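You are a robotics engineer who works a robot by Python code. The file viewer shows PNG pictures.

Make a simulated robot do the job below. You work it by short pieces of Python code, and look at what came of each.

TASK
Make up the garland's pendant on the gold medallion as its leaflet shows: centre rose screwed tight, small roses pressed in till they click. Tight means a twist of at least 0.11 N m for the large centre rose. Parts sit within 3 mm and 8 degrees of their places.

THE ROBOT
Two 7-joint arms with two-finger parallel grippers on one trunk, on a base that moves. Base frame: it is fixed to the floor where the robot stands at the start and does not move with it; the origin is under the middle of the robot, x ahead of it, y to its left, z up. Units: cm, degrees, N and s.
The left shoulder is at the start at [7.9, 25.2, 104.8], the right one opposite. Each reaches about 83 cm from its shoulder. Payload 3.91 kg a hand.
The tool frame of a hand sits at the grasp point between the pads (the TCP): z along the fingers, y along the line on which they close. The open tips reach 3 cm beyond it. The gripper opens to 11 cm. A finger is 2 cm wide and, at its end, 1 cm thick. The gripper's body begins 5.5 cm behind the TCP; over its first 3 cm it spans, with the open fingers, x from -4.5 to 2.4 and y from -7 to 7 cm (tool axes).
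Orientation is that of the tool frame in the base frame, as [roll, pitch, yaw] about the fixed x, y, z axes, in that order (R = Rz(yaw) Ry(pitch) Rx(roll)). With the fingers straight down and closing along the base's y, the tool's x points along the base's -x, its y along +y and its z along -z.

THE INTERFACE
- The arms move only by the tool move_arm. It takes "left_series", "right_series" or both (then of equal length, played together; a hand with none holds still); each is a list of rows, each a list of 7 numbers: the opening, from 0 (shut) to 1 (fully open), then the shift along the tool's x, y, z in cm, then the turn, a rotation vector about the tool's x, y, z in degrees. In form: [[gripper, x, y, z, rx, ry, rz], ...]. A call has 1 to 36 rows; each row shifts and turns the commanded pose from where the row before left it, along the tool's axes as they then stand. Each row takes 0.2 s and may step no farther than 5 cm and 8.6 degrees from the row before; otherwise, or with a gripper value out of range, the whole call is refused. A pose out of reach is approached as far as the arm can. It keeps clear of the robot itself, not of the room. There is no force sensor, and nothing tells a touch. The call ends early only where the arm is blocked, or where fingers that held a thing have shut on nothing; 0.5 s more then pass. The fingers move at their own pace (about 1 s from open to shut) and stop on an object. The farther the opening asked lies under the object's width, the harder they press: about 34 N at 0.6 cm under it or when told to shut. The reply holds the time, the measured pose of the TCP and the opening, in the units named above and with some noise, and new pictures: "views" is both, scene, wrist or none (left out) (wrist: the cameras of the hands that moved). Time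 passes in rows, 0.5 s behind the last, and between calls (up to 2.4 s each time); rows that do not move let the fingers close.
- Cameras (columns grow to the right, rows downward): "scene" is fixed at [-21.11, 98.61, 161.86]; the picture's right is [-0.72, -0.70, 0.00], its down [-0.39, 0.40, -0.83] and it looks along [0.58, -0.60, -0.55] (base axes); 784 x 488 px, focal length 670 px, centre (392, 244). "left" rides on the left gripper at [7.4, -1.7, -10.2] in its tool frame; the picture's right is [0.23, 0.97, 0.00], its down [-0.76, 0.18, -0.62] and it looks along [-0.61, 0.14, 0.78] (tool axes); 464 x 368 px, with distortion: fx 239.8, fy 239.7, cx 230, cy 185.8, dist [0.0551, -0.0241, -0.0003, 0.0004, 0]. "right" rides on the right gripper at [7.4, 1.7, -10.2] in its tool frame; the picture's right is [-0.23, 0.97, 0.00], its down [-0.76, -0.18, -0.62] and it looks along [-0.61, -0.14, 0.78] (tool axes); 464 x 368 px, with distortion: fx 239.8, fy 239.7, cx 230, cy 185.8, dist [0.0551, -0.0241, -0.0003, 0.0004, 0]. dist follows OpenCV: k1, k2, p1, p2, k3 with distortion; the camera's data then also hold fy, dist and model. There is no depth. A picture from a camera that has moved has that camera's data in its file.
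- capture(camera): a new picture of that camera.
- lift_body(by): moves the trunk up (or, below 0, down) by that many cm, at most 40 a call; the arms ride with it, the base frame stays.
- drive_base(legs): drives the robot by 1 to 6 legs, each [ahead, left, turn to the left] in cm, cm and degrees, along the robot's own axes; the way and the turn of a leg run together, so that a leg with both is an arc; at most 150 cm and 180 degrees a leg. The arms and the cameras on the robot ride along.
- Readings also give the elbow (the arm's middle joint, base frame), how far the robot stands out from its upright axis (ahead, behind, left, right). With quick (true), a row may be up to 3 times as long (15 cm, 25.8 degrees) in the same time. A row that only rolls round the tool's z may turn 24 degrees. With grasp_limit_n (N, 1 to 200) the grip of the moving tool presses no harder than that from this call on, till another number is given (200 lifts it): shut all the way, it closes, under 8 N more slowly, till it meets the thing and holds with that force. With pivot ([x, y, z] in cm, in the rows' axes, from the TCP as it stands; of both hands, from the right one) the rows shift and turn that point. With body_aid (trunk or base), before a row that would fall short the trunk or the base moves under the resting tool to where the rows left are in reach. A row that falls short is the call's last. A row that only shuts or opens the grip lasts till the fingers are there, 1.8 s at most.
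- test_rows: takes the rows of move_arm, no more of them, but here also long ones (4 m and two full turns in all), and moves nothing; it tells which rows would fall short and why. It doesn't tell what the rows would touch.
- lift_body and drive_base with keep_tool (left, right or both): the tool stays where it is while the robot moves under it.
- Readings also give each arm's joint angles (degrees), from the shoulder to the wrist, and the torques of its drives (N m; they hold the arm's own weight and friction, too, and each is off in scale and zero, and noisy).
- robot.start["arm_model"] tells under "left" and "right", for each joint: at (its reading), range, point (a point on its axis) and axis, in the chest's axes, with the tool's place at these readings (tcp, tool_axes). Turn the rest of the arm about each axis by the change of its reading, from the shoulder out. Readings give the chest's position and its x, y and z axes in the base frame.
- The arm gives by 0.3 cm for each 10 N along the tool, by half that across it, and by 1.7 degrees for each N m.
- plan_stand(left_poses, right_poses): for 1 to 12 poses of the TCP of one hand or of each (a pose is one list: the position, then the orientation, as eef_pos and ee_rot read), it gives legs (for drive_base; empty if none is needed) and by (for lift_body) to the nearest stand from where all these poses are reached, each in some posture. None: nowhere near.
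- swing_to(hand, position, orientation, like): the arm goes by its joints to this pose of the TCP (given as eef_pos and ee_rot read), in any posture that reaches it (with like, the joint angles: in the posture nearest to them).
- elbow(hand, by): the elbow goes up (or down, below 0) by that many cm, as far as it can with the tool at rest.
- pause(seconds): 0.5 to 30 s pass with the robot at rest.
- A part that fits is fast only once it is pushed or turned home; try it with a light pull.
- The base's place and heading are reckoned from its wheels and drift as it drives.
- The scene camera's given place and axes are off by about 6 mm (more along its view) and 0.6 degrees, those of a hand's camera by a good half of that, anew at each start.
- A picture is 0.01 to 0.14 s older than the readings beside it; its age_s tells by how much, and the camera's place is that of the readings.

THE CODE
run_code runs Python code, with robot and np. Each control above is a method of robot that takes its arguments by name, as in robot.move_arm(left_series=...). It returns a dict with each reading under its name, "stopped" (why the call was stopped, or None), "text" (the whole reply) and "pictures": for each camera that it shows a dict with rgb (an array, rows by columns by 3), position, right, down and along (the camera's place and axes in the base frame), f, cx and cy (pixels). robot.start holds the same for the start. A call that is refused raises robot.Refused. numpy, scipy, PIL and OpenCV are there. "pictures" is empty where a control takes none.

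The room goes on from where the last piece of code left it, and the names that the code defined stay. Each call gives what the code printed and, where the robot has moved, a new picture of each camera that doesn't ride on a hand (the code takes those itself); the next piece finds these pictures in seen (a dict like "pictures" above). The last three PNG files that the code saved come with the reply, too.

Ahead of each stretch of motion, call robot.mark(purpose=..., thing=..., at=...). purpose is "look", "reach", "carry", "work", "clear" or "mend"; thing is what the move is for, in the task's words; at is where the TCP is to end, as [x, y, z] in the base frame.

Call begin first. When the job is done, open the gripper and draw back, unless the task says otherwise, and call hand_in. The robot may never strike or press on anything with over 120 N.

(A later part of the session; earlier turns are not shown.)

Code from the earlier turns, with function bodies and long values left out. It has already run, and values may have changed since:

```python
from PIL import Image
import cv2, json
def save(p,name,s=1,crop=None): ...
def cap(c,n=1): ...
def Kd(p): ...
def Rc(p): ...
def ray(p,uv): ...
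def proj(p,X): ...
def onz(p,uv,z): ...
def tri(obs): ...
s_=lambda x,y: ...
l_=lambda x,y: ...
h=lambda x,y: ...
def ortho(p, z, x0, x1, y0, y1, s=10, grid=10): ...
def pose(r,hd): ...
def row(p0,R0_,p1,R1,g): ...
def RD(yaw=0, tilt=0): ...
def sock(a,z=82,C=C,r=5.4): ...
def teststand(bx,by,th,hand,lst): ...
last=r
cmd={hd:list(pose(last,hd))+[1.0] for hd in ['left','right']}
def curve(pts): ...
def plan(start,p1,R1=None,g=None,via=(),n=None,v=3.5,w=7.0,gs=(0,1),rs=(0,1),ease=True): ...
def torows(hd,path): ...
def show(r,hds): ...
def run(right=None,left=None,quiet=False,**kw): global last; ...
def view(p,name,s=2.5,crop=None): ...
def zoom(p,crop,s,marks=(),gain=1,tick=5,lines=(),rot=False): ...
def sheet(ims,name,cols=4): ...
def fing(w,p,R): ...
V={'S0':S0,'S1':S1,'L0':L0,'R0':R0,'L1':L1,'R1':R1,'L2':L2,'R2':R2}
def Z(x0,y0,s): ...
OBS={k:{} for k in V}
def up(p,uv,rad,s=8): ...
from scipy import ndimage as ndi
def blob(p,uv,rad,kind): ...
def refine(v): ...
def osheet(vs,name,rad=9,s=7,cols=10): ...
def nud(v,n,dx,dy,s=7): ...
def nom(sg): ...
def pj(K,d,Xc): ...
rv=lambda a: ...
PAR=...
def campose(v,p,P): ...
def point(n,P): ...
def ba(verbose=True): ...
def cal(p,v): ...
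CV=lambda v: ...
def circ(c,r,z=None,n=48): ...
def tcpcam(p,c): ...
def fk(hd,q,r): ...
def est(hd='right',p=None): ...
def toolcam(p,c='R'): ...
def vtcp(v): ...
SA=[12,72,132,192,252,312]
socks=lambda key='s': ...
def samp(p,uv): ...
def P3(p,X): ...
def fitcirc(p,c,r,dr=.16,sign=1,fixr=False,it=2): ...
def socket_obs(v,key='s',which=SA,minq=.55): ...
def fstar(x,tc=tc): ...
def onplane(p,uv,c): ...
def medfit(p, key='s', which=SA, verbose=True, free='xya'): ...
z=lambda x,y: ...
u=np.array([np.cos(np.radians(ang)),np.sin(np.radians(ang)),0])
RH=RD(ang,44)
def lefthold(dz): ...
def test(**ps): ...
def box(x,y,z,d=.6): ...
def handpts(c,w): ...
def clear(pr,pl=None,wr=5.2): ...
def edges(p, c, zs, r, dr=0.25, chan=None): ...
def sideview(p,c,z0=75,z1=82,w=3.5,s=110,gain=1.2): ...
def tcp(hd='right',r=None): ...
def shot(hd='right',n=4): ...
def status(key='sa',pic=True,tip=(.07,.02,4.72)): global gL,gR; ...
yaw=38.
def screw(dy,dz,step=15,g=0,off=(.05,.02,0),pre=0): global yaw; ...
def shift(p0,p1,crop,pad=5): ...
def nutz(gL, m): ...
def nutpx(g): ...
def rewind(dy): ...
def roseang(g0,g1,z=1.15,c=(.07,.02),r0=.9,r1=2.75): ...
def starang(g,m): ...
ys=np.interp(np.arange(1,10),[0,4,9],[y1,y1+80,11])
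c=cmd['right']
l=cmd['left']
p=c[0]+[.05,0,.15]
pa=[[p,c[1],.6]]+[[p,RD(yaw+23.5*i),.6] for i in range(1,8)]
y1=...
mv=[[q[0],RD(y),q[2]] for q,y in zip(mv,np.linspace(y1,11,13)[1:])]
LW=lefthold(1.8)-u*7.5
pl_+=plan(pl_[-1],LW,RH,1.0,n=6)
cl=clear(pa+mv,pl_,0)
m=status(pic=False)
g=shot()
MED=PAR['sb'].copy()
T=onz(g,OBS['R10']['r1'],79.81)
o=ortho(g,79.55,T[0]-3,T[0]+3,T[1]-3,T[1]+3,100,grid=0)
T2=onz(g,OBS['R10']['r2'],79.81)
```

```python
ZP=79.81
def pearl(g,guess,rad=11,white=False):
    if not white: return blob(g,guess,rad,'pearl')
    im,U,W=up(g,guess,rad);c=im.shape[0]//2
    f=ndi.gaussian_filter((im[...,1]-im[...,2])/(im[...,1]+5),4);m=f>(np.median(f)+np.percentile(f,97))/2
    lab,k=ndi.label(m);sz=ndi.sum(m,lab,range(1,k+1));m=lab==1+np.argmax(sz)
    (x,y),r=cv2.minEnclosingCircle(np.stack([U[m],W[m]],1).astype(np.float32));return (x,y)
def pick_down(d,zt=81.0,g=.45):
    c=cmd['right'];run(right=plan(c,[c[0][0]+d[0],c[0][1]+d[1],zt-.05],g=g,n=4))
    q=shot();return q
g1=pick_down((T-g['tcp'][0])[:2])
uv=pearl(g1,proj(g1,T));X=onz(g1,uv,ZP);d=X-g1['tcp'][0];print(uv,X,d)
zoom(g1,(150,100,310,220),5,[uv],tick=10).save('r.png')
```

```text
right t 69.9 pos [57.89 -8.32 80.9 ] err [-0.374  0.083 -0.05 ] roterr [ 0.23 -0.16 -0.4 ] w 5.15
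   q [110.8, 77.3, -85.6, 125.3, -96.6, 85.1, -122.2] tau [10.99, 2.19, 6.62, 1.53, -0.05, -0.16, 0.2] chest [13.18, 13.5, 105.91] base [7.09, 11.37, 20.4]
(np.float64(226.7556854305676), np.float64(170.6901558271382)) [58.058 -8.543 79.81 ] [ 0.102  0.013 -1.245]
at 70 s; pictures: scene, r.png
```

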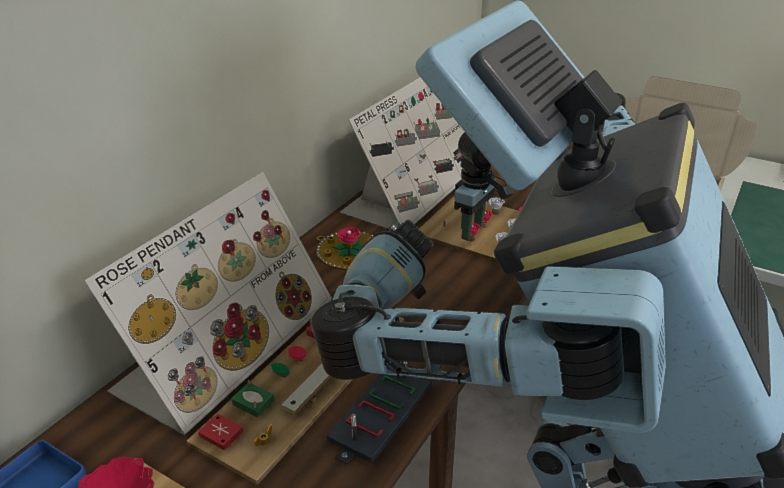

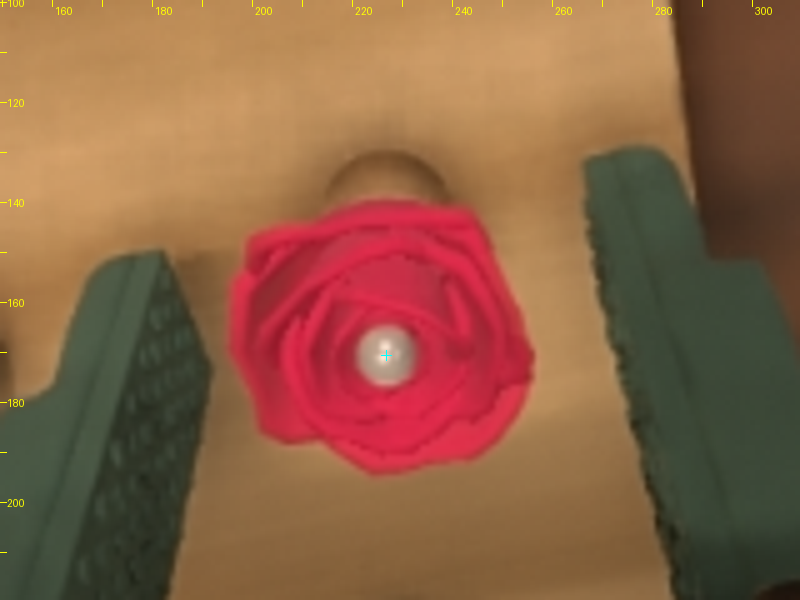

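```python
def sk(a,med=None): return point('sb%d'%a,{'sb':MED if med is None else med})
def carry_path(c,a,y,zt=82.2,tilt=0,n=None,via=None,off=(0,0)):
    S=sk(a);up1=[[c[0]+[0,0,dz],c[1],0] for dz in(.6,1.7)]
    via=via or [[68,9,88.2],[S[0],S[1],88.6]]
    return up1+plan(up1[-1],[S[0]+off[0],S[1]+off[1],zt],RD(y,tilt),0,via=[c[0]+[0,0,6.5]]+via,n=n,rs=(.12,.9))
pa=carry_path(cmd['right'],12,11,n=15);print(sk(12),test(right=pa));print(np.array([q[0] for q in pa]))
print(clear(pa,None,3.6))
def shoulder(r=None):
    r=r or last;return np.array(r['chest position'])+np.array(r['chest axes']).T@np.array([2,-25.2,0])
print(shoulder(),np.linalg.norm(sk(12)+[0,0,23]-shoulder()))
for q4 in (2,10,20,30,40,50,60):
    q=list(last['right_joint angles']);q[3]=q4;p,R=fk('right',q,last);print(q4,np.linalg.norm(p-R.apply([0,0,19])-shoulder()))
```

```text
[82.203 14.385 76.54 ] every row is in reach
[[58.264 -8.403 81.55 ]
 [58.264 -8.403 82.65 ]
 [58.277 -8.38  83.13 ]
 [58.486 -8.006 84.498]
 [59.317 -6.522 86.157]
 [60.841 -3.797 87.292]
 [62.585 -0.68  87.767]
 [64.413  2.424 87.918]
 [66.541  5.33  88.051]
 [69.029  7.933 88.178]
 [71.901 10.104 88.297]
 [75.126 11.702 88.401]
 [78.466 12.968 88.012]
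 [81.066 13.954 86.265]
 [82.015 14.314 84.109]
 [82.193 14.381 82.681]
 [82.203 14.385 82.2  ]]
[[13.1 13.2 13.2 13.1 12.3 10.6  8.4  6.8  7.1  8.2  8.9 10.7 12.4 12.8 12.2 11.8 11.6]
 [14.8 15.1 15.2 15.4 15.1 13.9 12.1 10.1  8.6  6.5  4.7  4.1  4.6  5.1  5.3  5.4  5.4]]
[ 23.471  -9.563 104.818] 63.64617557092189
2 64.09341655307546
10 64.27801564133733
20 64.069121617181
30 63.37338581966934
40 62.19611570420882
50 60.54630773116604
60 58.43658397365446
at 70 s; pictures: scene
```

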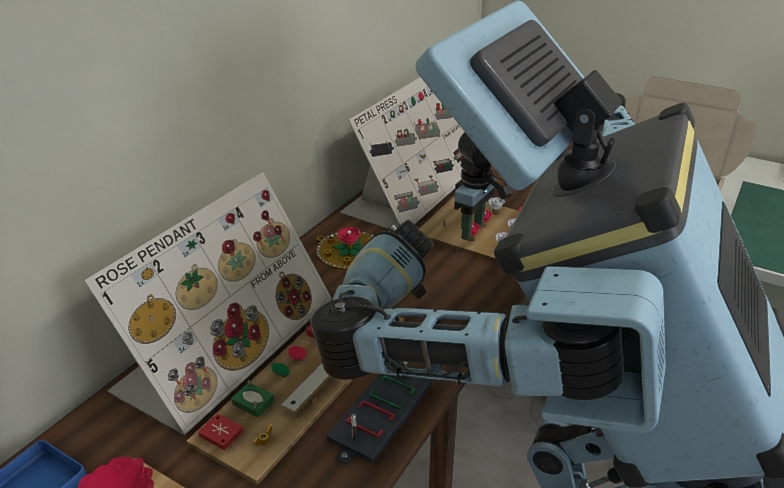

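```python
c=cmd['right'];p=c[0]+[d[0],d[1],0]
run(right=[[p,c[1],.42],[p,c[1],0]],grasp_limit_n=30)
g2=shot();uv=pearl(g2,uv);tc=toolcam(g2);PT=onz(tc,uv,g2['tcp'][0][2]-ZP);print('pearl in tool',PT)
sheet([zoom(q,(180,115,275,205),6,tick=10) for q in(g1,g2)],'r2.png')
assert 3.2<last['right_grip_width']<4.2 and np.abs(PT[:2]).max()<.2
robot.mark(purpose='carry',thing='first small red rose',at=list(sk(12)+[0,0,4]))
run(right=carry_path(cmd['right'],12,11,zt=82.4,n=15))
def look(a,pic=True):
    global gR,gL
    gR=shot('right');gL=shot('left');t,Rt=gR['tcp'];PAR['sb']=MED.copy()
    m=medfit(gR,'sb');S=sk(a,[m[0],m[1],76.54,5.481,m[2]])
    print('tcp',t,'lag',t-cmd['right'][0],(Rt*cmd['right'][1].inv()).as_rotvec(degrees=True).round(2),'socket',S,'in tool',Rt.inv().apply(S-t))
    if pic:
        zoom(gR,(60,0,400,250),3,[proj(gR,S)],tick=10,gain=1.3).save('r.png');sideview(gL,S,75,82,3.5,110).save('l.png')
    return m,S
m,S=look(12)
```

```text
right t 70.8 pos [58.19 -8.29 80.94] err [-0.176  0.1   -0.01 ] roterr [ 0.23 -0.16 -0.4 ] w 3.4
   q [110.7, 77.0, -85.5, 124.9, -96.6, 85.1, -122.4] tau [10.97, 2.75, 7.19, 1.19, -0.02, -0.16, 0.17] chest [13.18, 13.51, 105.91] base [7.09, 11.37, 20.4]
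pearl in tool [ 0.105 -0.002  1.2  ]
right t 74.6 pos [82.44 14.4  82.34] err [ 0.237  0.015 -0.06 ] roterr [ 0.23 -0.16 -0.4 ] w 3.4
   q [118.2, 11.6, -83.1, 28.0, -97.2, 88.4, -154.2] tau [24.72, -0.47, 2.92, 0.92, -0.03, -0.17, 0.24] chest [13.18, 13.61, 106.04] base [7.09, 11.36, 20.4]
medallion [76.763 13.459 -1.724] from [12, 72, 252, 312] res 0.027
tcp [82.308 14.367 82.395] lag [ 0.105 -0.018 -0.005] [ 0.32 -0.03 -0.43] socket [82.156 14.437 76.54 ] in tool [0.146 0.065 5.855]
at 75 s; pictures: scene, r2.png, r.png, l.png
```

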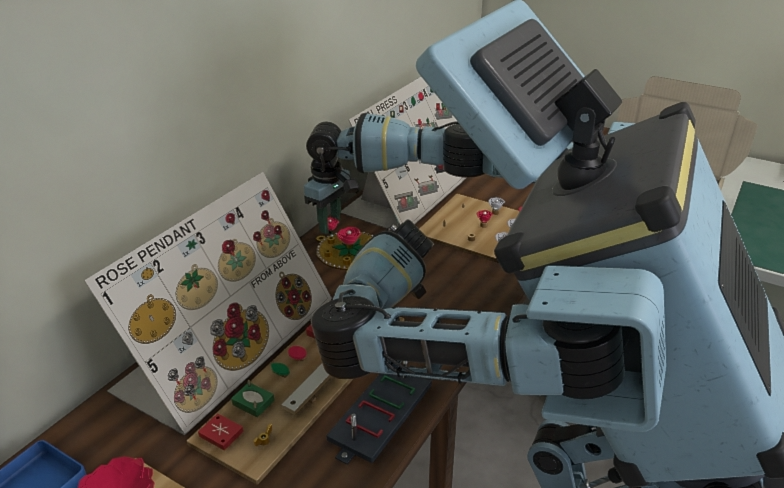

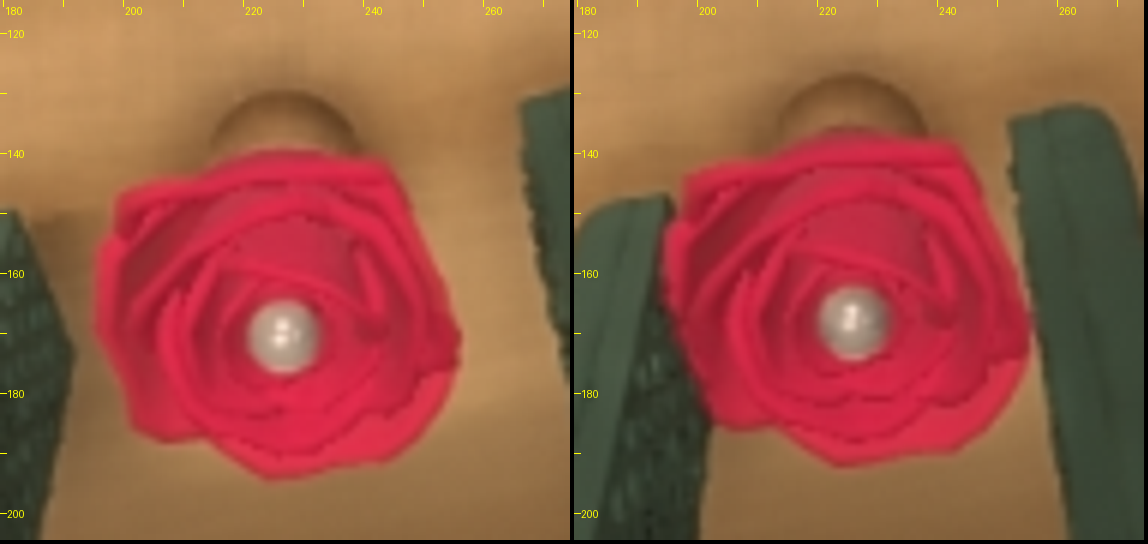

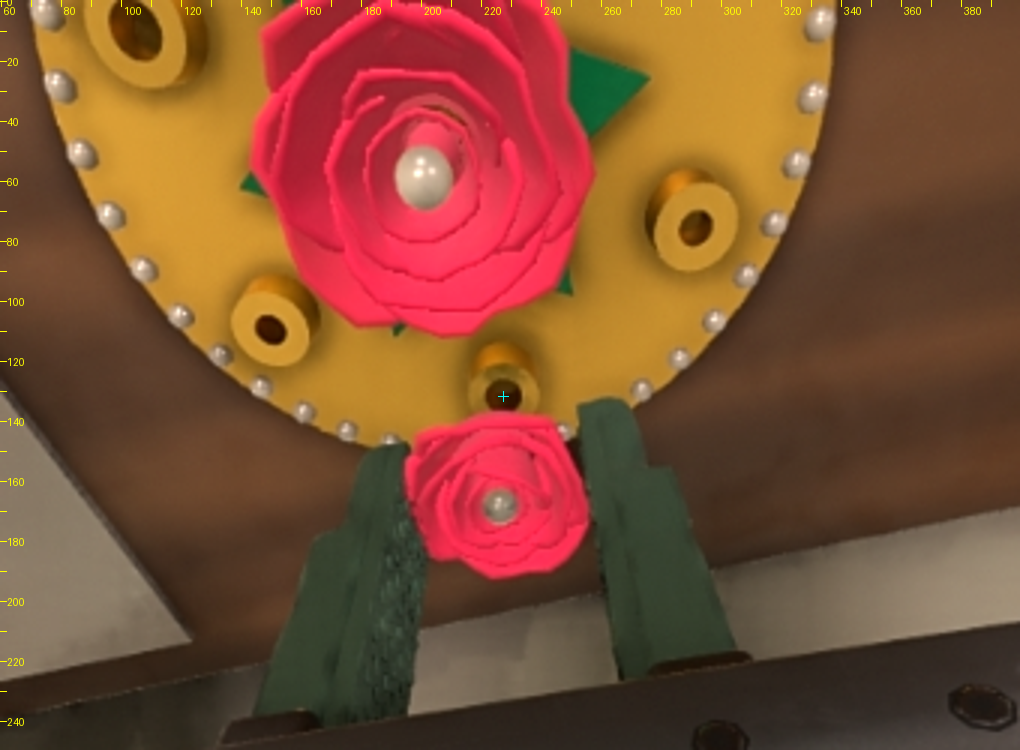

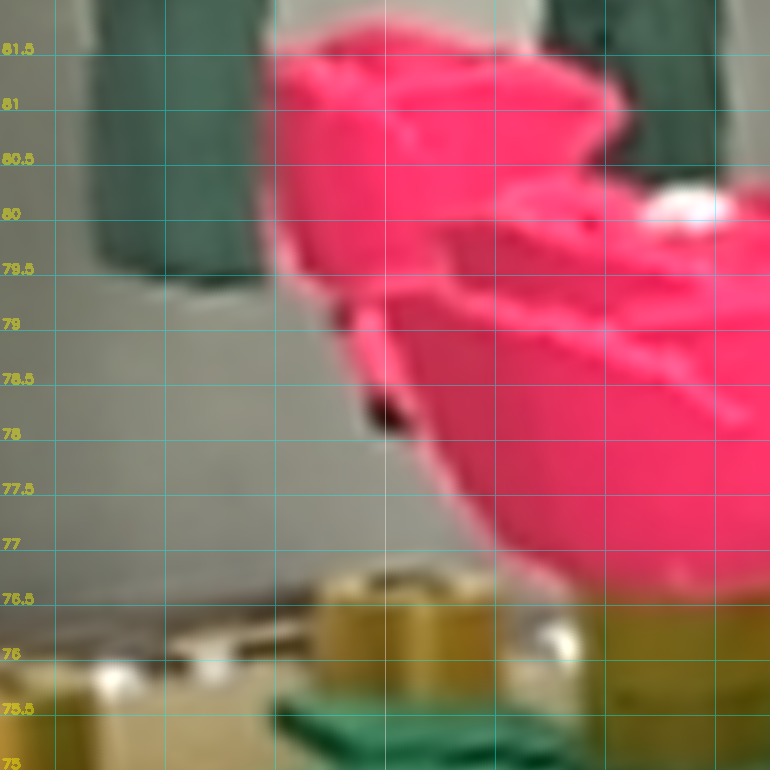

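```python
def regL(gL,m,which=SA,rad=6):
    # turn the left camera slightly so that visible socket holes match the medallion pose
    med=[m[0],m[1],76.54,5.481,m[2]];ds=[]
    for a in which:
        uv=proj(gL,sk(a,med));im,U,W=up(gL,uv,2.5);f=ndi.gaussian_filter(im[...,0]+im[...,1],(3,10));k=np.unravel_index(f.argmin(),f.shape)
        if 0<k[0]<40 and 0<k[1]<40:
            u0=(U[k],W[k]);u1=blob(gL,u0,rad,'dark')
            if u1 is not u0: ds.append(np.array(u1)-uv)
    d=np.median(ds,0) if ds else np.zeros(2);q=dict(gL);q['cx']=gL['cx']+d[0];q['cy']=gL['cy']+d[1];print('left reg',d.round(2),len(ds));return q
def corr(S):
    t,Rt=gR['tcp'];e=S-(t+Rt.apply([PT[0],PT[1],PT[2]+3.25]));print('to go',e);return e
e=corr(S);c=cmd['right']
run(right=plan(c,c[0]+e+[0,0,.2],n=3))
m,S=look(12);e=corr(S);sideview(regL(gL,m),S).save('l.png')
```

```text
to go [-0.052  0.067 -1.404]
right t 75.5 pos [82.05 14.53 81.25] err [-0.102  0.078  0.054] roterr [ 0.23 -0.16 -0.4 ] w 3.4
   q [117.2, 11.8, -83.3, 28.7, -97.4, 87.5, -153.7] tau [24.87, -0.73, 3.28, 1.12, 0.02, -0.14, 0.23] chest [13.18, 13.62, 106.04] base [7.09, 11.37, 20.4]
medallion [76.75  13.421 -1.667] from [72, 252, 312] res 0.016
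tcp [82.125 14.436 81.284] lag [-0.026 -0.016  0.088] [ 0.19  0.   -0.4 ] socket [82.142 14.404 76.54 ] in tool [-0.008 -0.05   4.744]
to go [ 0.12  -0.025 -0.294]
left reg [0. 0.] 0
at 76 s; pictures: scene, r.png, l.png
```

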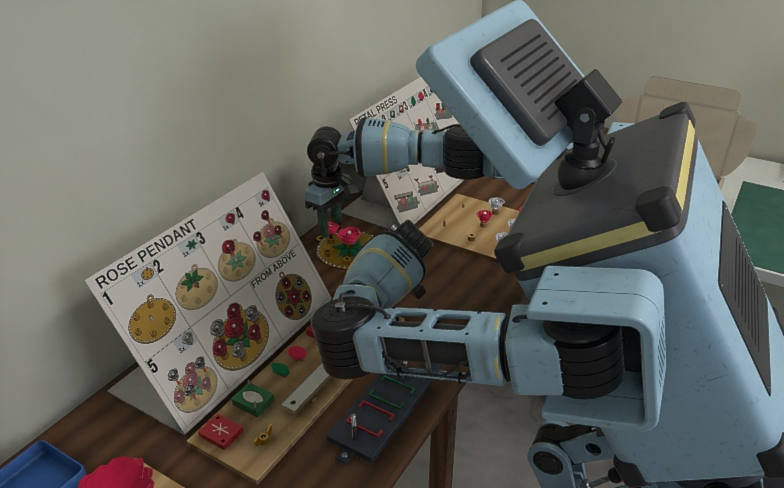

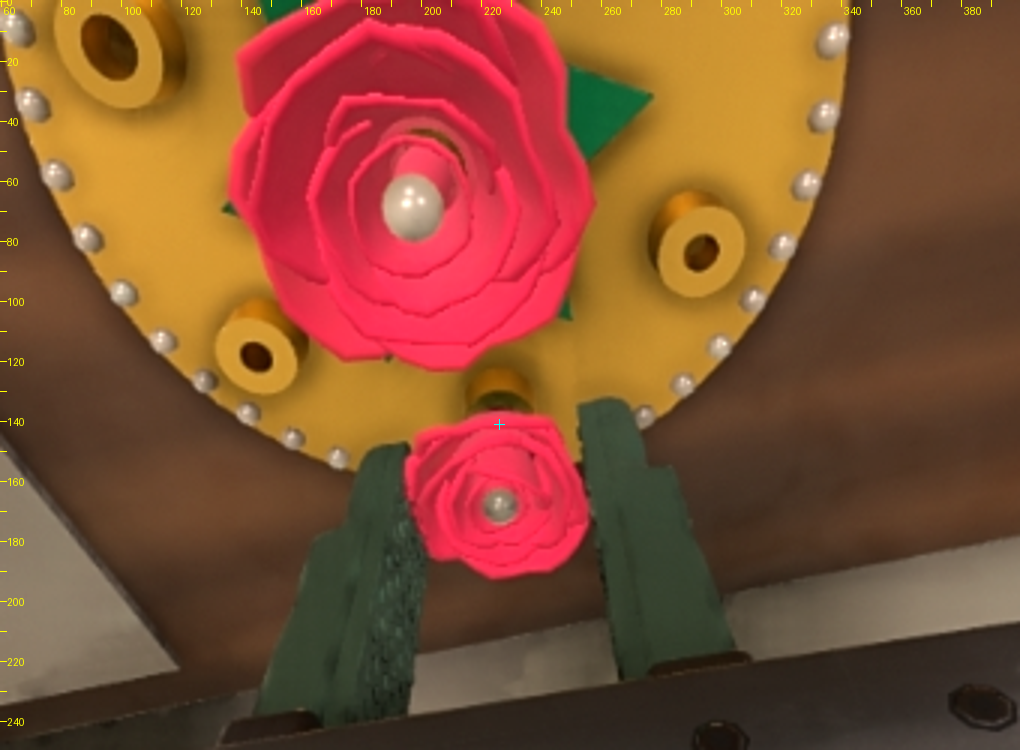

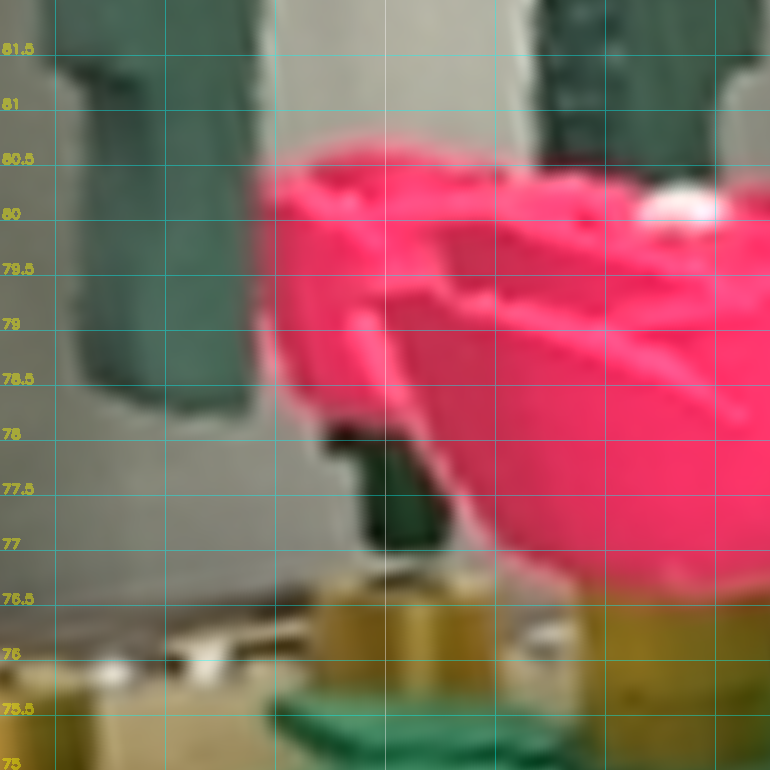

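```python
c=cmd['right'];p=c[0]+[.08,-.01,0];tau0=np.array(last['right_joint torques'])
robot.mark(purpose='work',thing='first small red rose: press it in',at=[S[0],S[1],80.1])
run(right=[[p+[0,0,-dz],c[1],0] for dz in(.15,.45,.8,1.15)])
m,S=look(12);e=corr(S);print(pearl(gR,uv))
```

```text
right t 76.7 pos [82.31 14.46 80.13] err [0.078 0.018 0.084] roterr [ 0.23 -0.16 -0.4 ] w 3.4
   q [116.4, 10.6, -83.4, 26.1, -97.5, 86.3, -155.1] tau [24.27, -0.87, 2.34, 0.37, 0.02, -0.09, 0.26] chest [13.17, 13.62, 106.04] base [7.09, 11.37, 20.4]
medallion [76.782 13.446 -1.615] from [72, 252, 312] res 0.037
tcp [82.266 14.47  80.219] lag [0.034 0.028 0.173] [ 0.29 -0.11 -0.34] socket [82.173 14.434 76.54 ] in tool [ 0.108 -0.035  3.678]
to go [ 0.001 -0.037  0.772]
(np.float64(226.1976332182524), np.float64(168.52586853752405))
at 77 s; pictures: scene, r.png, l.png
```

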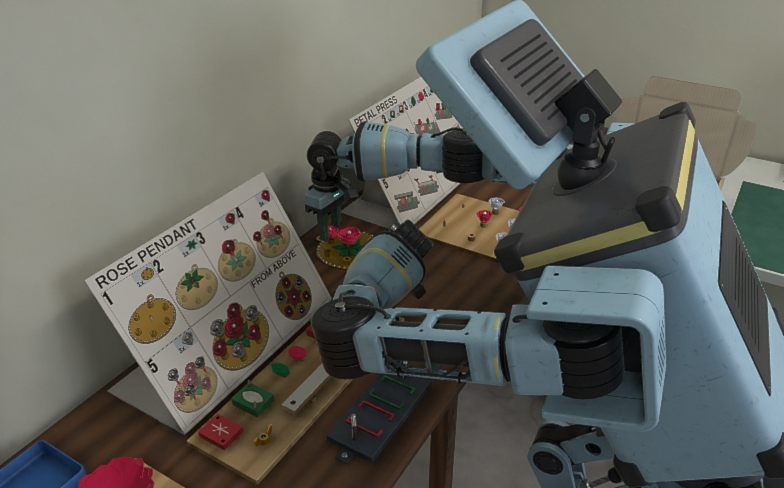

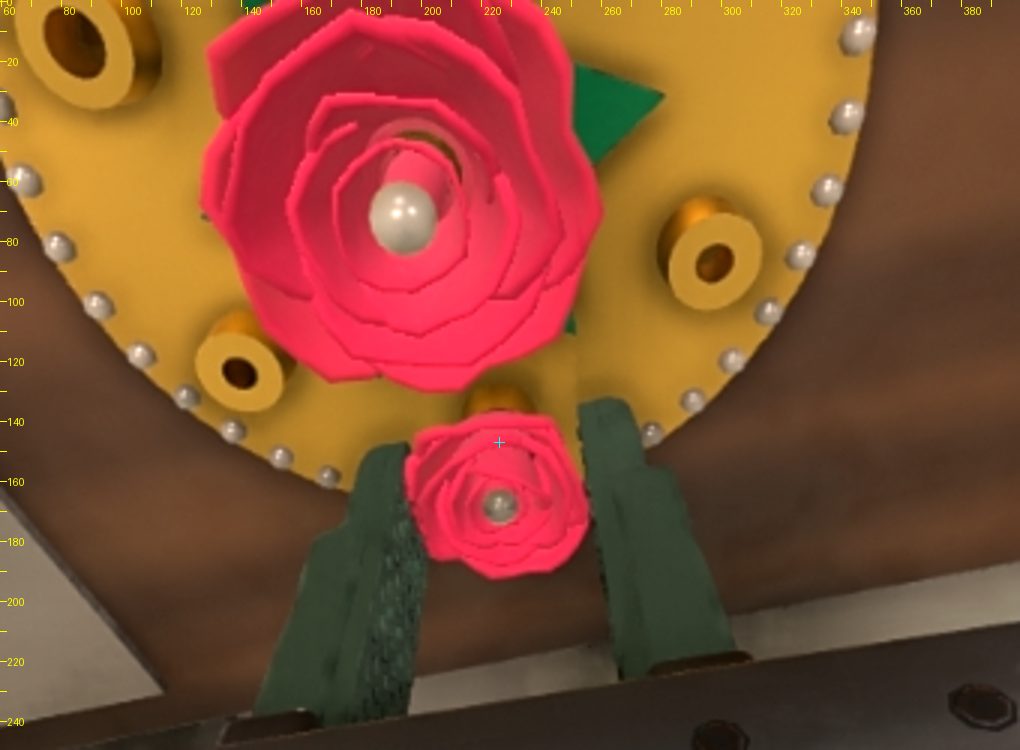

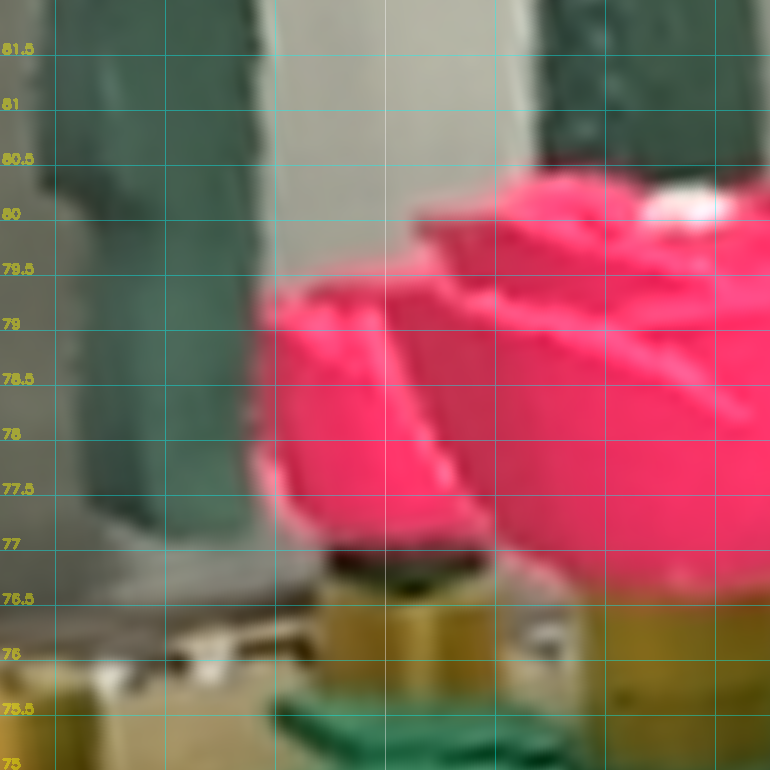

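```python
c=cmd['right'];Lpre=gL
run(right=[[c[0]+[0,0,-dz],c[1],0] for dz in(.4,.75,1.0)])
m,S=look(12);e=corr(S);print(pearl(gR,uv),np.array(last['right_joint torques'])-tau0)
def force(tau0,r=None):
    r=r or last;q=np.array(r['right_joint angles']);p0,_=fk('right',q,r)
    J=np.array([(fk('right',q+np.eye(7)[i]*.01,r)[0]-p0)/np.radians(.01)/100 for i in range(7)]);w=1/np.array([.8,.6,.5,.4,.15,.15,.1])
    return np.linalg.lstsq(J*w[:,None],(np.array(r['right_joint torques'])-tau0)*w,rcond=None)[0].round(1)
print('force',force(tau0))
uvS=proj(gL,S);cr=(uvS[0]-20,uvS[1]-15,uvS[0]+25,uvS[1]+30)
sheet([zoom(q,cr,12,rot=True,gain=1.3) for q in(Lpre,gL)],'l.png')
```

```text
right t 77.5 pos [82.27 14.51 80.15] err [0.038 0.068 1.104] roterr [ 0.03 -0.71 -0.4 ] w 3.4
   q [116.2, 11.1, -83.7, 27.3, -97.9, 85.8, -154.3] tau [12.03, -0.91, 0.91, 1.2, 0.61, 0.81, 0.21] chest [13.12, 13.64, 106.14] base [7.1, 11.37, 20.4]
medallion [76.834 13.411 -1.593] from [72, 252, 312] res 0.058
tcp [82.3   14.439 80.166] lag [ 0.069 -0.002  1.12 ] [ 0.05 -0.76 -0.36] socket [82.225 14.401 76.54 ] in tool [ 0.129 -0.017  3.625]
to go [-0.032 -0.02   0.825]
(np.float64(226.08109336937534), np.float64(168.31548647422235)) [-12.84  -0.18  -2.37   0.08   0.59   0.95  -0.02]
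force [ -5.5  -0.8 -17.8]
at 77 s; pictures: scene, r.png, l.png
```

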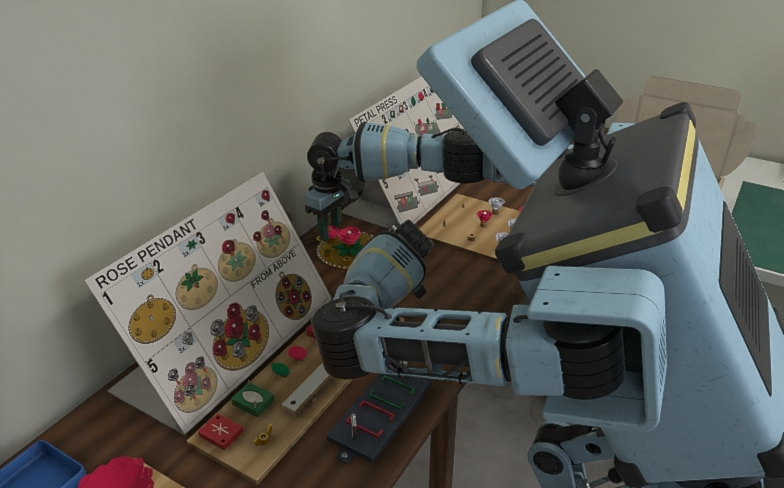

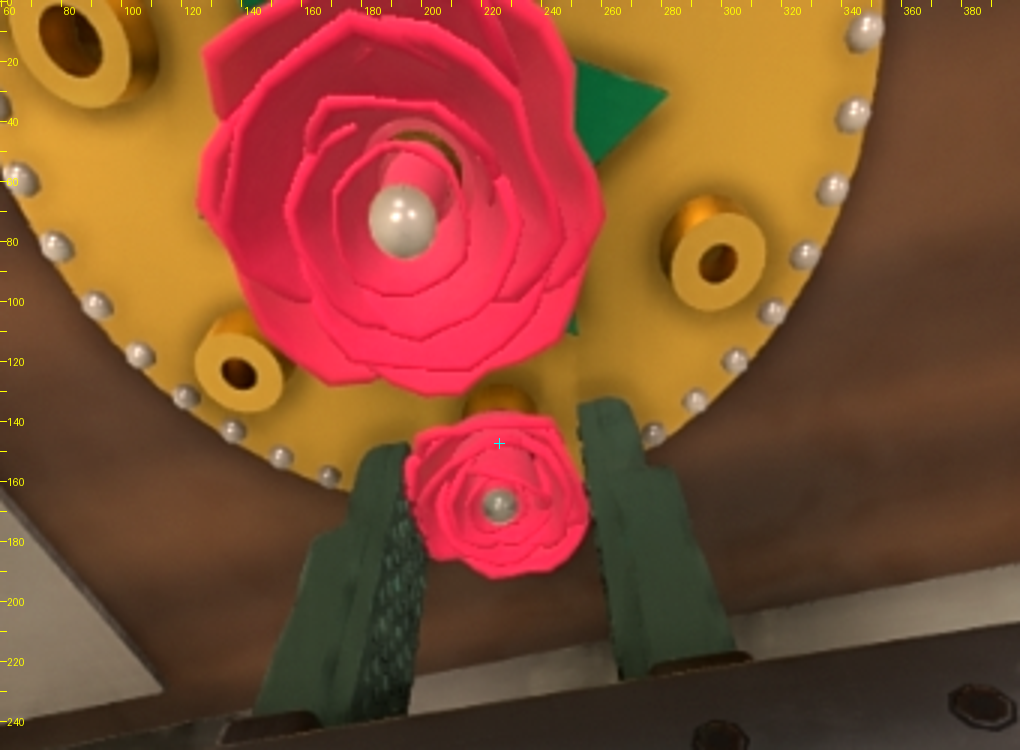

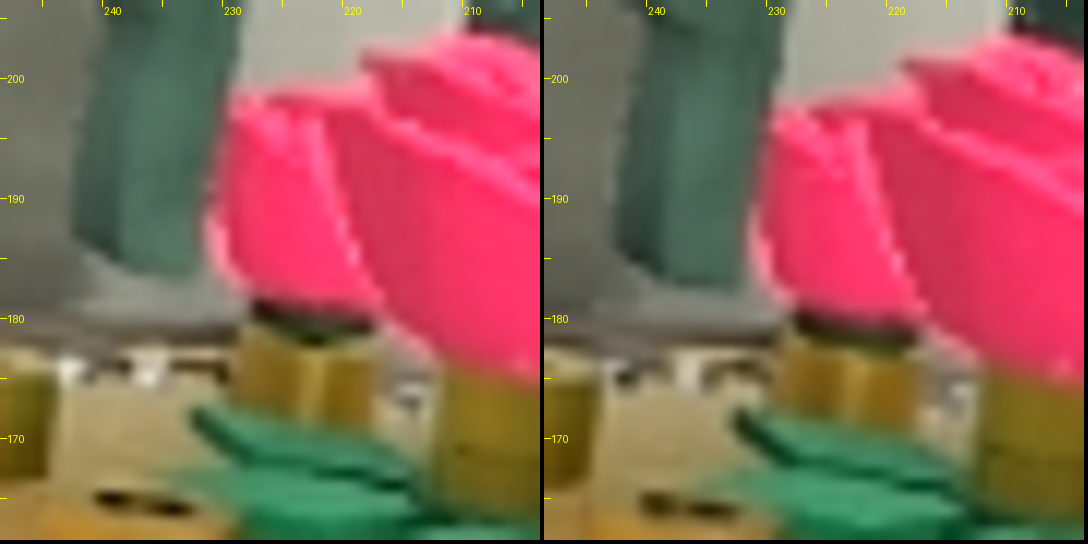

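```python
c=cmd['right'];Lpre=gL;Rpre=gR;seat=c[0]+[0,0,1.0]
robot.mark(purpose='work',thing='first small red rose: light pull to check the click',at=list(seat+[0,0,.45]))
run(right=[[seat+[0,0,dz],c[1],0] for dz in(-.4,.1,.45)])
m,S=look(12,False);e=corr(S);print('force',force(tau0))
sheet([zoom(q,(130,125,290,210),7,rot=True,gain=1.2,tick=10) for q in(Lpre,gL)],'l.png',1)
sheet([zoom(q,(100,20,350,210),2.7,tick=10,gain=1.2) for q in (Rpre,gR)],'r.png')
```

```text
right t 78.4 pos [82.13 14.47 80.27] err [-0.102  0.028 -0.226] roterr [-0.02 -0.41 -0.3 ] w 3.4
   q [116.5, 11.9, -83.6, 29.0, -97.7, 86.5, -153.4] tau [26.44, 0.47, 3.65, 0.8, 0.07, 0.01, 0.13] chest [13.11, 13.65, 105.99] base [7.08, 11.36, 20.4]
medallion [76.693 13.414 -1.771] from [72, 252, 312] res 0.117
tcp [82.077 14.431 80.397] lag [-0.154 -0.011 -0.099] [ 0.08 -0.37 -0.35] socket [82.087 14.387 76.54 ] in tool [ 0.025 -0.045  3.857]
to go [ 0.083 -0.029  0.594]
force [-0.4 -1.1  2.8]
at 78 s; pictures: scene, l.png, r.png
```

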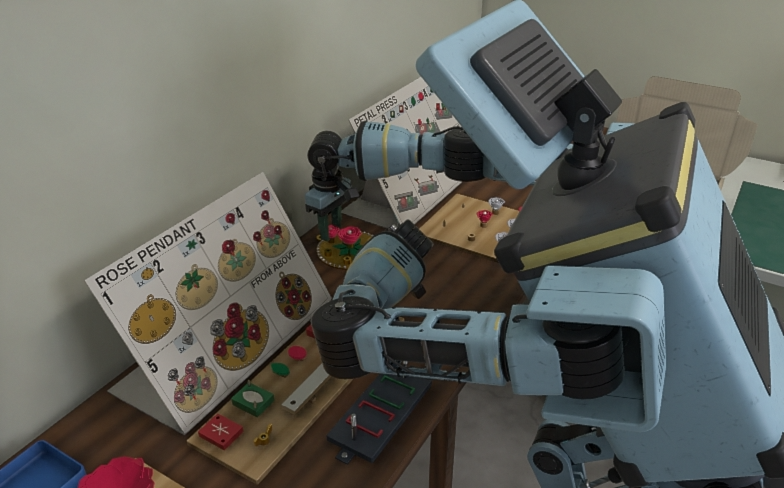

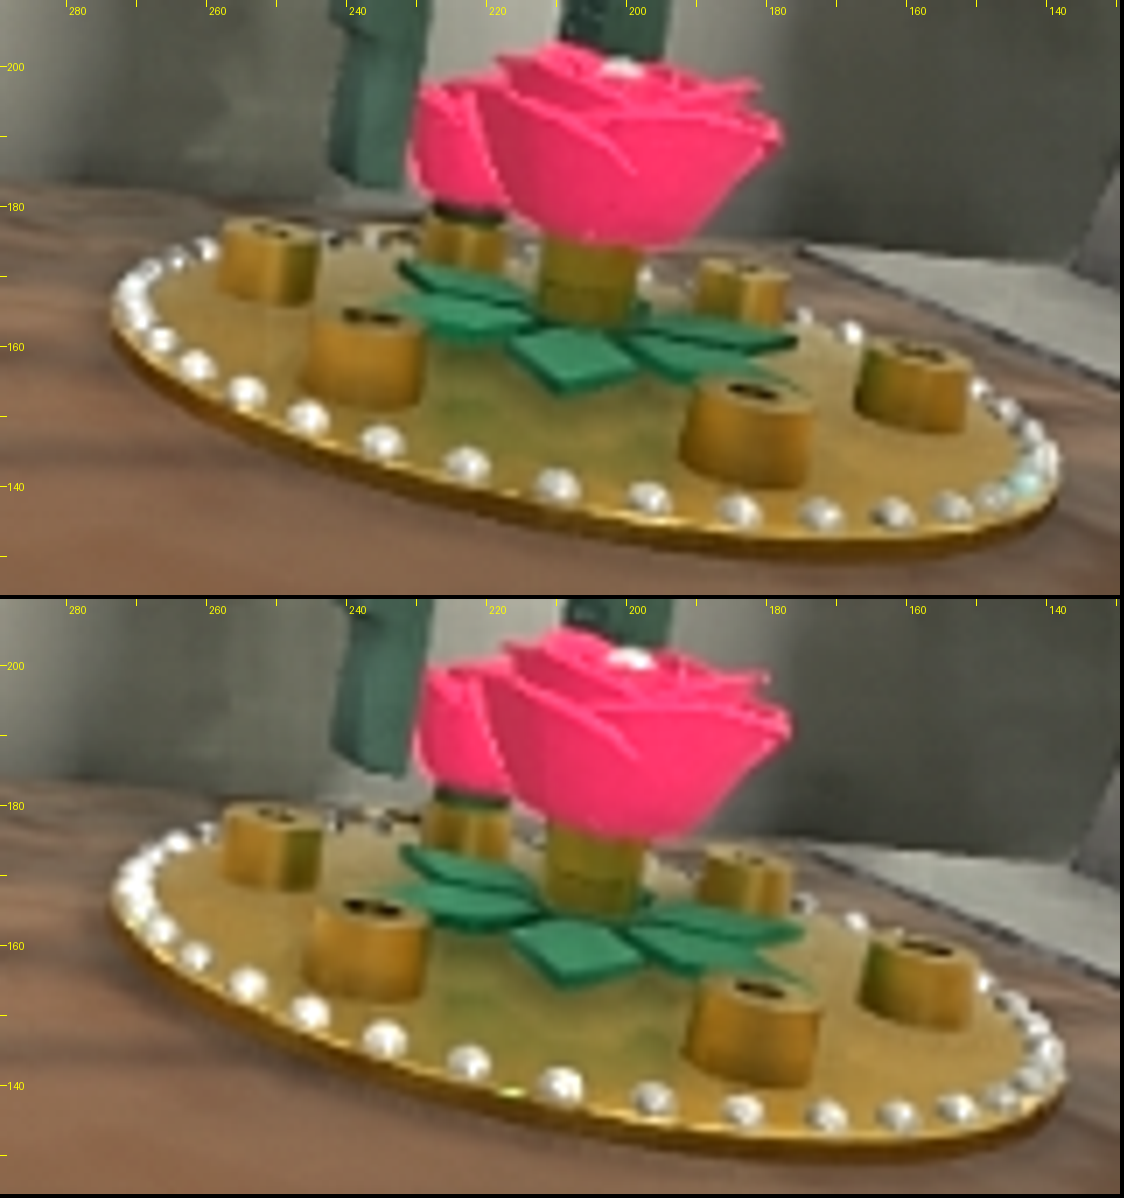

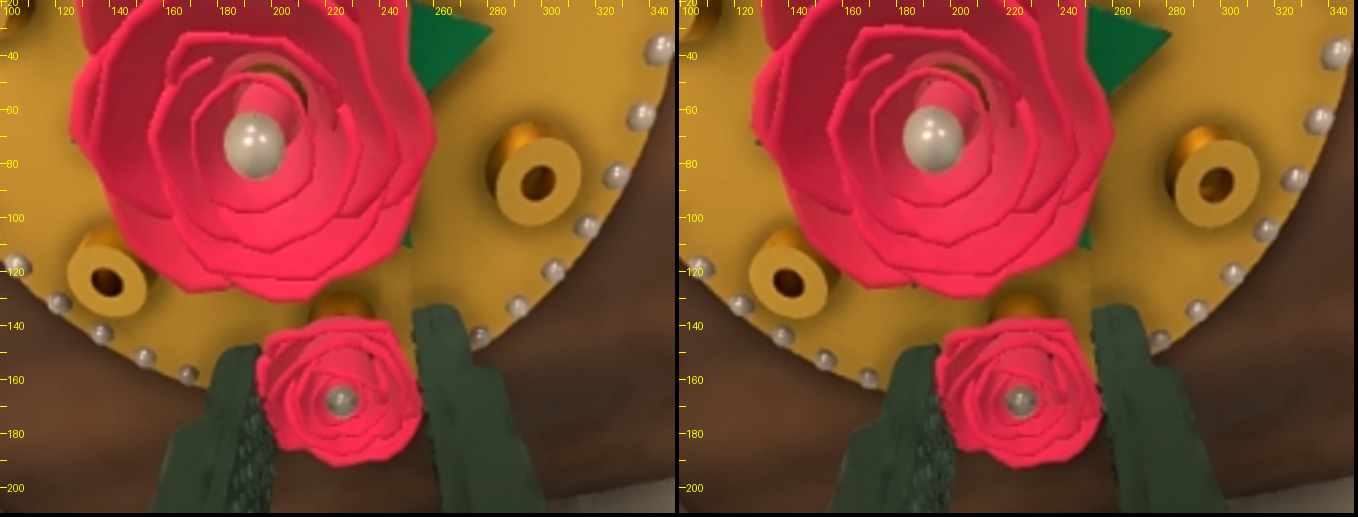

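```python
def release(name,g=.40,dz=-.45):
    c=cmd['right'];p=c[0]+[0,0,dz]
    robot.mark(purpose='clear',thing=name,at=list(p+[0,0,4.5]))
    run(right=[[p,c[1],0],[p,c[1],g]],quiet=True)
def goto_rose(n,name,via=None,yaw=11,gopen=.47,lag=(-.2,0),nrows=None,dry=False):
    c=cmd['right'];T=PAR[n];up1=[[c[0]+[0,0,dz],c[1],c[2]] for dz in(.7,2.2)]
    via=via or [[68,9,87.5]]
    pa=up1+plan(up1[-1],[T[0]-lag[0],T[1]-lag[1],80.95],RD(yaw),gopen,via=[c[0]+[0,0,7]]+via+[[T[0]-lag[0],T[1]-lag[1],88.5],[T[0]-lag[0],T[1]-lag[1],83]],n=nrows,rs=(.08,.86),gs=(.25,.6),v=4,w=8)
    cl=clear(pa,None,0).min(1);tt=test(right=pa);print(len(pa),cl,tt)
    if dry: return pa
    assert cl.min()>1.5 and tt.startswith('every')
    robot.mark(purpose='reach',thing=name,at=[T[0],T[1],81])
    run(right=pa)
def see_rose(n):
    global g1,uv,d
    g1=shot();uv=pearl(g1,proj(g1,PAR[n]),white=n[0]=='w');X=onz(g1,uv,ZP);d=X-g1['tcp'][0];print(uv,X,d)
    zoom(g1,(130,90,330,230),5,[uv],tick=10).save('r.png')
release('first small red rose');print(last['right_grip_width'])
goto_rose('r2','second small red rose')
see_rose('r2');gL=shot('left');zoom(gL,(130,125,290,210),7,rot=True,gain=1.2,tick=10).save('l.png')
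```

```text
4.42
19 [7.5 4. ] every row is in reach
right t 83.2 pos [ 59.61 -15.12  81.03] err [-0.228  0.098  0.08 ] roterr [-0.02 -0.41 -0.3 ] w 4.99
   q [106.8, 86.0, -82.2, 121.0, -95.6, 83.2, -135.2] tau [9.51, 3.48, 7.49, 1.13, -0.07, -0.2, 0.25] chest [13.18, 13.66, 105.88] base [7.09, 11.37, 20.4]
(np.float64(225.7874036146646), np.float64(168.86538007159555)) [ 59.453 -15.234  79.81 ] [-0.137 -0.033 -1.084]
at 83 s; pictures: scene, r.png, l.png
```

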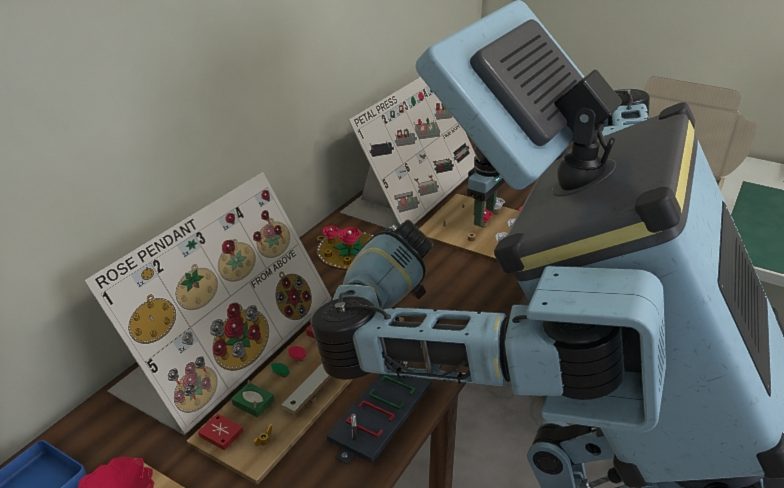

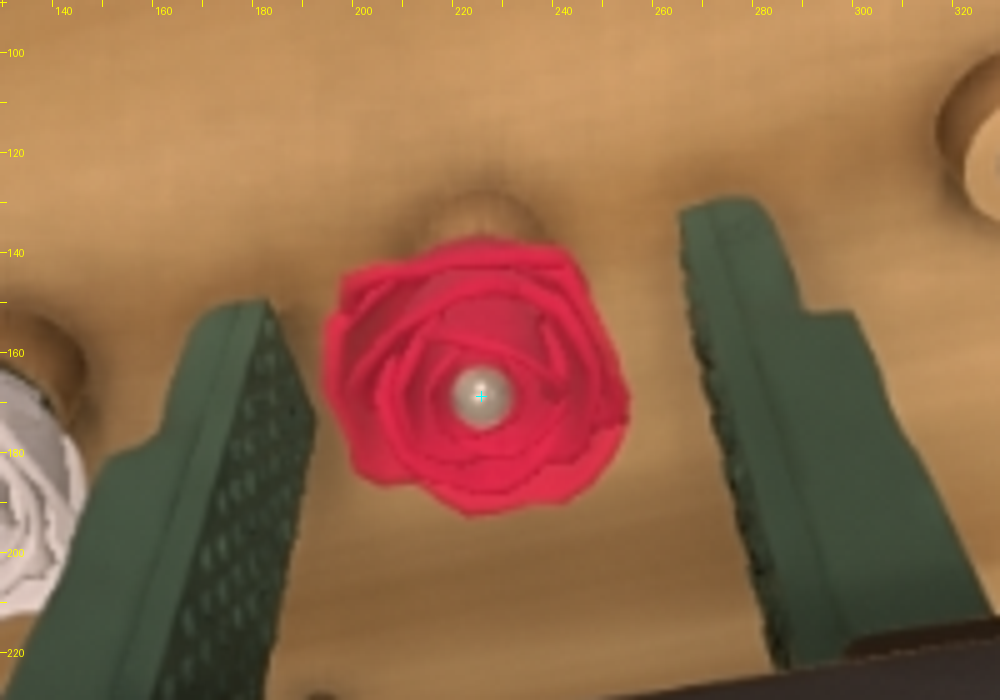

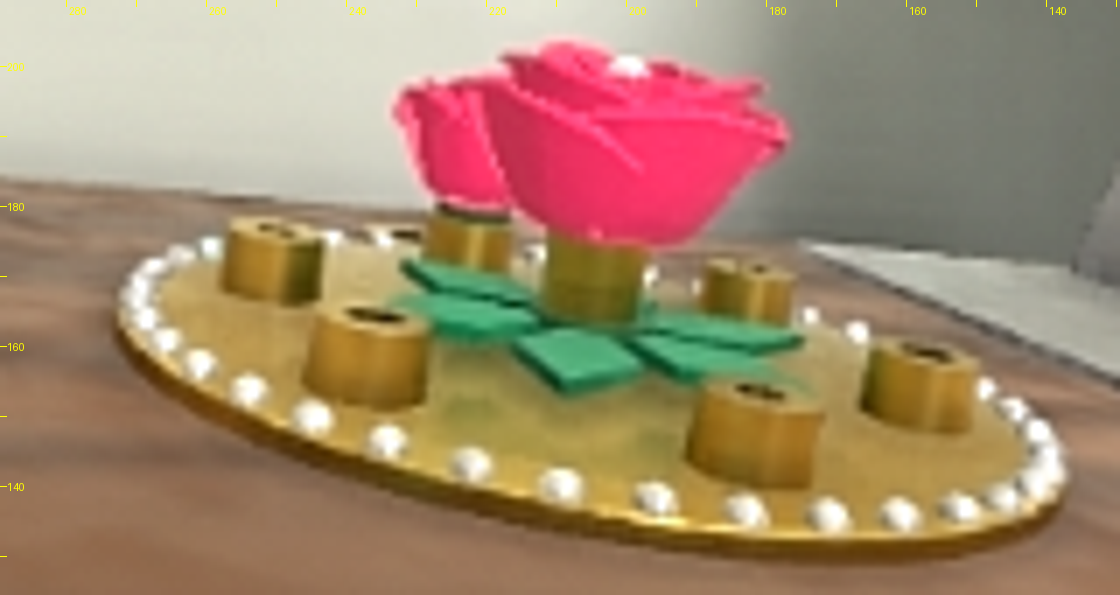

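```python
def grip(white=False,want=(.08,0)):
    global g2,uv,PT
    c=cmd['right'];e=c[1].inv().apply([d[0],d[1],0])-[want[0],want[1],0];rows=[]
    p=c[0]
    if abs(e[0])>.12 or abs(e[1])>.05: p=c[0]+c[1].apply(e);rows=[[p,c[1],c[2]-.04]]
    run(right=rows+[[p,c[1],0]],quiet=True)
    g2=shot();uv=pearl(g2,(226,168.5),white=white);zt=np.mean([g2['tcp'][0][2],g1['tcp'][0][2],last['right_eef_pos'][2],tcpcam(g2['raw'],'R')[0][2],tcpcam(g1['raw'],'R')[0][2]])
    PT=onz(toolcam(g2),uv,zt-ZP);print('w',last['right_grip_width'],'pearl',uv,'in tool',PT)
    sheet([zoom(q,(180,115,275,205),6,[uv] if q is g2 else [],tick=10) for q in(g1,g2)],'r2.png')
    assert 3.2<last['right_grip_width']<4.0 and np.abs(PT[:2]).max()<.3
def carry(a,y,name,via=None,n=14,zt=81.55,off=(0,0)):
    pa=carry_path(cmd['right'],a,y,zt=zt,n=n,via=via,off=off)
    cl=clear(pa,None,3.5).min(1);tt=test(right=pa);print(cl,tt)
    # the held rose against the centre rose
    for q in pa:
        r=np.linalg.norm(q[0][:2]-MED[:2]);h=q[0][2]-4.5-81
        assert h>.4 or r>2.8+min(2.1,.6+max(0,-h)*.6)+.25,(q[0],r,h)
    assert cl.min()>1.5 and tt.startswith('every')
    robot.mark(purpose='carry',thing=name,at=list(sk(a)+[0,0,3.7]))
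    run(right=pa)
MED[:2]=[76.74,13.40]
grip()
S=sk(132)
carry(132,-30,'second small red rose',via=[[70,6,87.5],[S[0],S[1],88],[S[0],S[1],84]])
m,S=look(132);e=corr(S)
```

```text
w 3.41 pearl (np.float64(226.31391811903978), np.float64(168.9904020059191)) in tool [0.078 0.007 1.164]
[3.7 7. ] every row is in reach
right t 87.8 pos [73.21 17.57 81.53] err [ 0.018 -0.007 -0.02 ] roterr [ 0.31 -0.06 -0.2 ] w 3.41
   q [115.5, 23.7, -83.7, 67.1, -97.7, 89.9, -86.6] tau [22.64, -0.29, 6.79, 1.72, -0.02, -0.17, 0.26] chest [13.22, 13.54, 105.88] base [7.09, 11.37, 20.4]
medallion [76.725 13.286 -1.656] from [192] res 0.000
tcp [73.226 17.508 81.65 ] lag [ 0.035 -0.069  0.1  ] [ 0.29 -0.11 -0.13] socket [73.177 17.463 76.54 ] in tool [ 0.016 -0.091  5.11 ]
to go [ 0.005 -0.112 -0.697]
at 88 s; pictures: scene, r2.png, r.png, l.png
```

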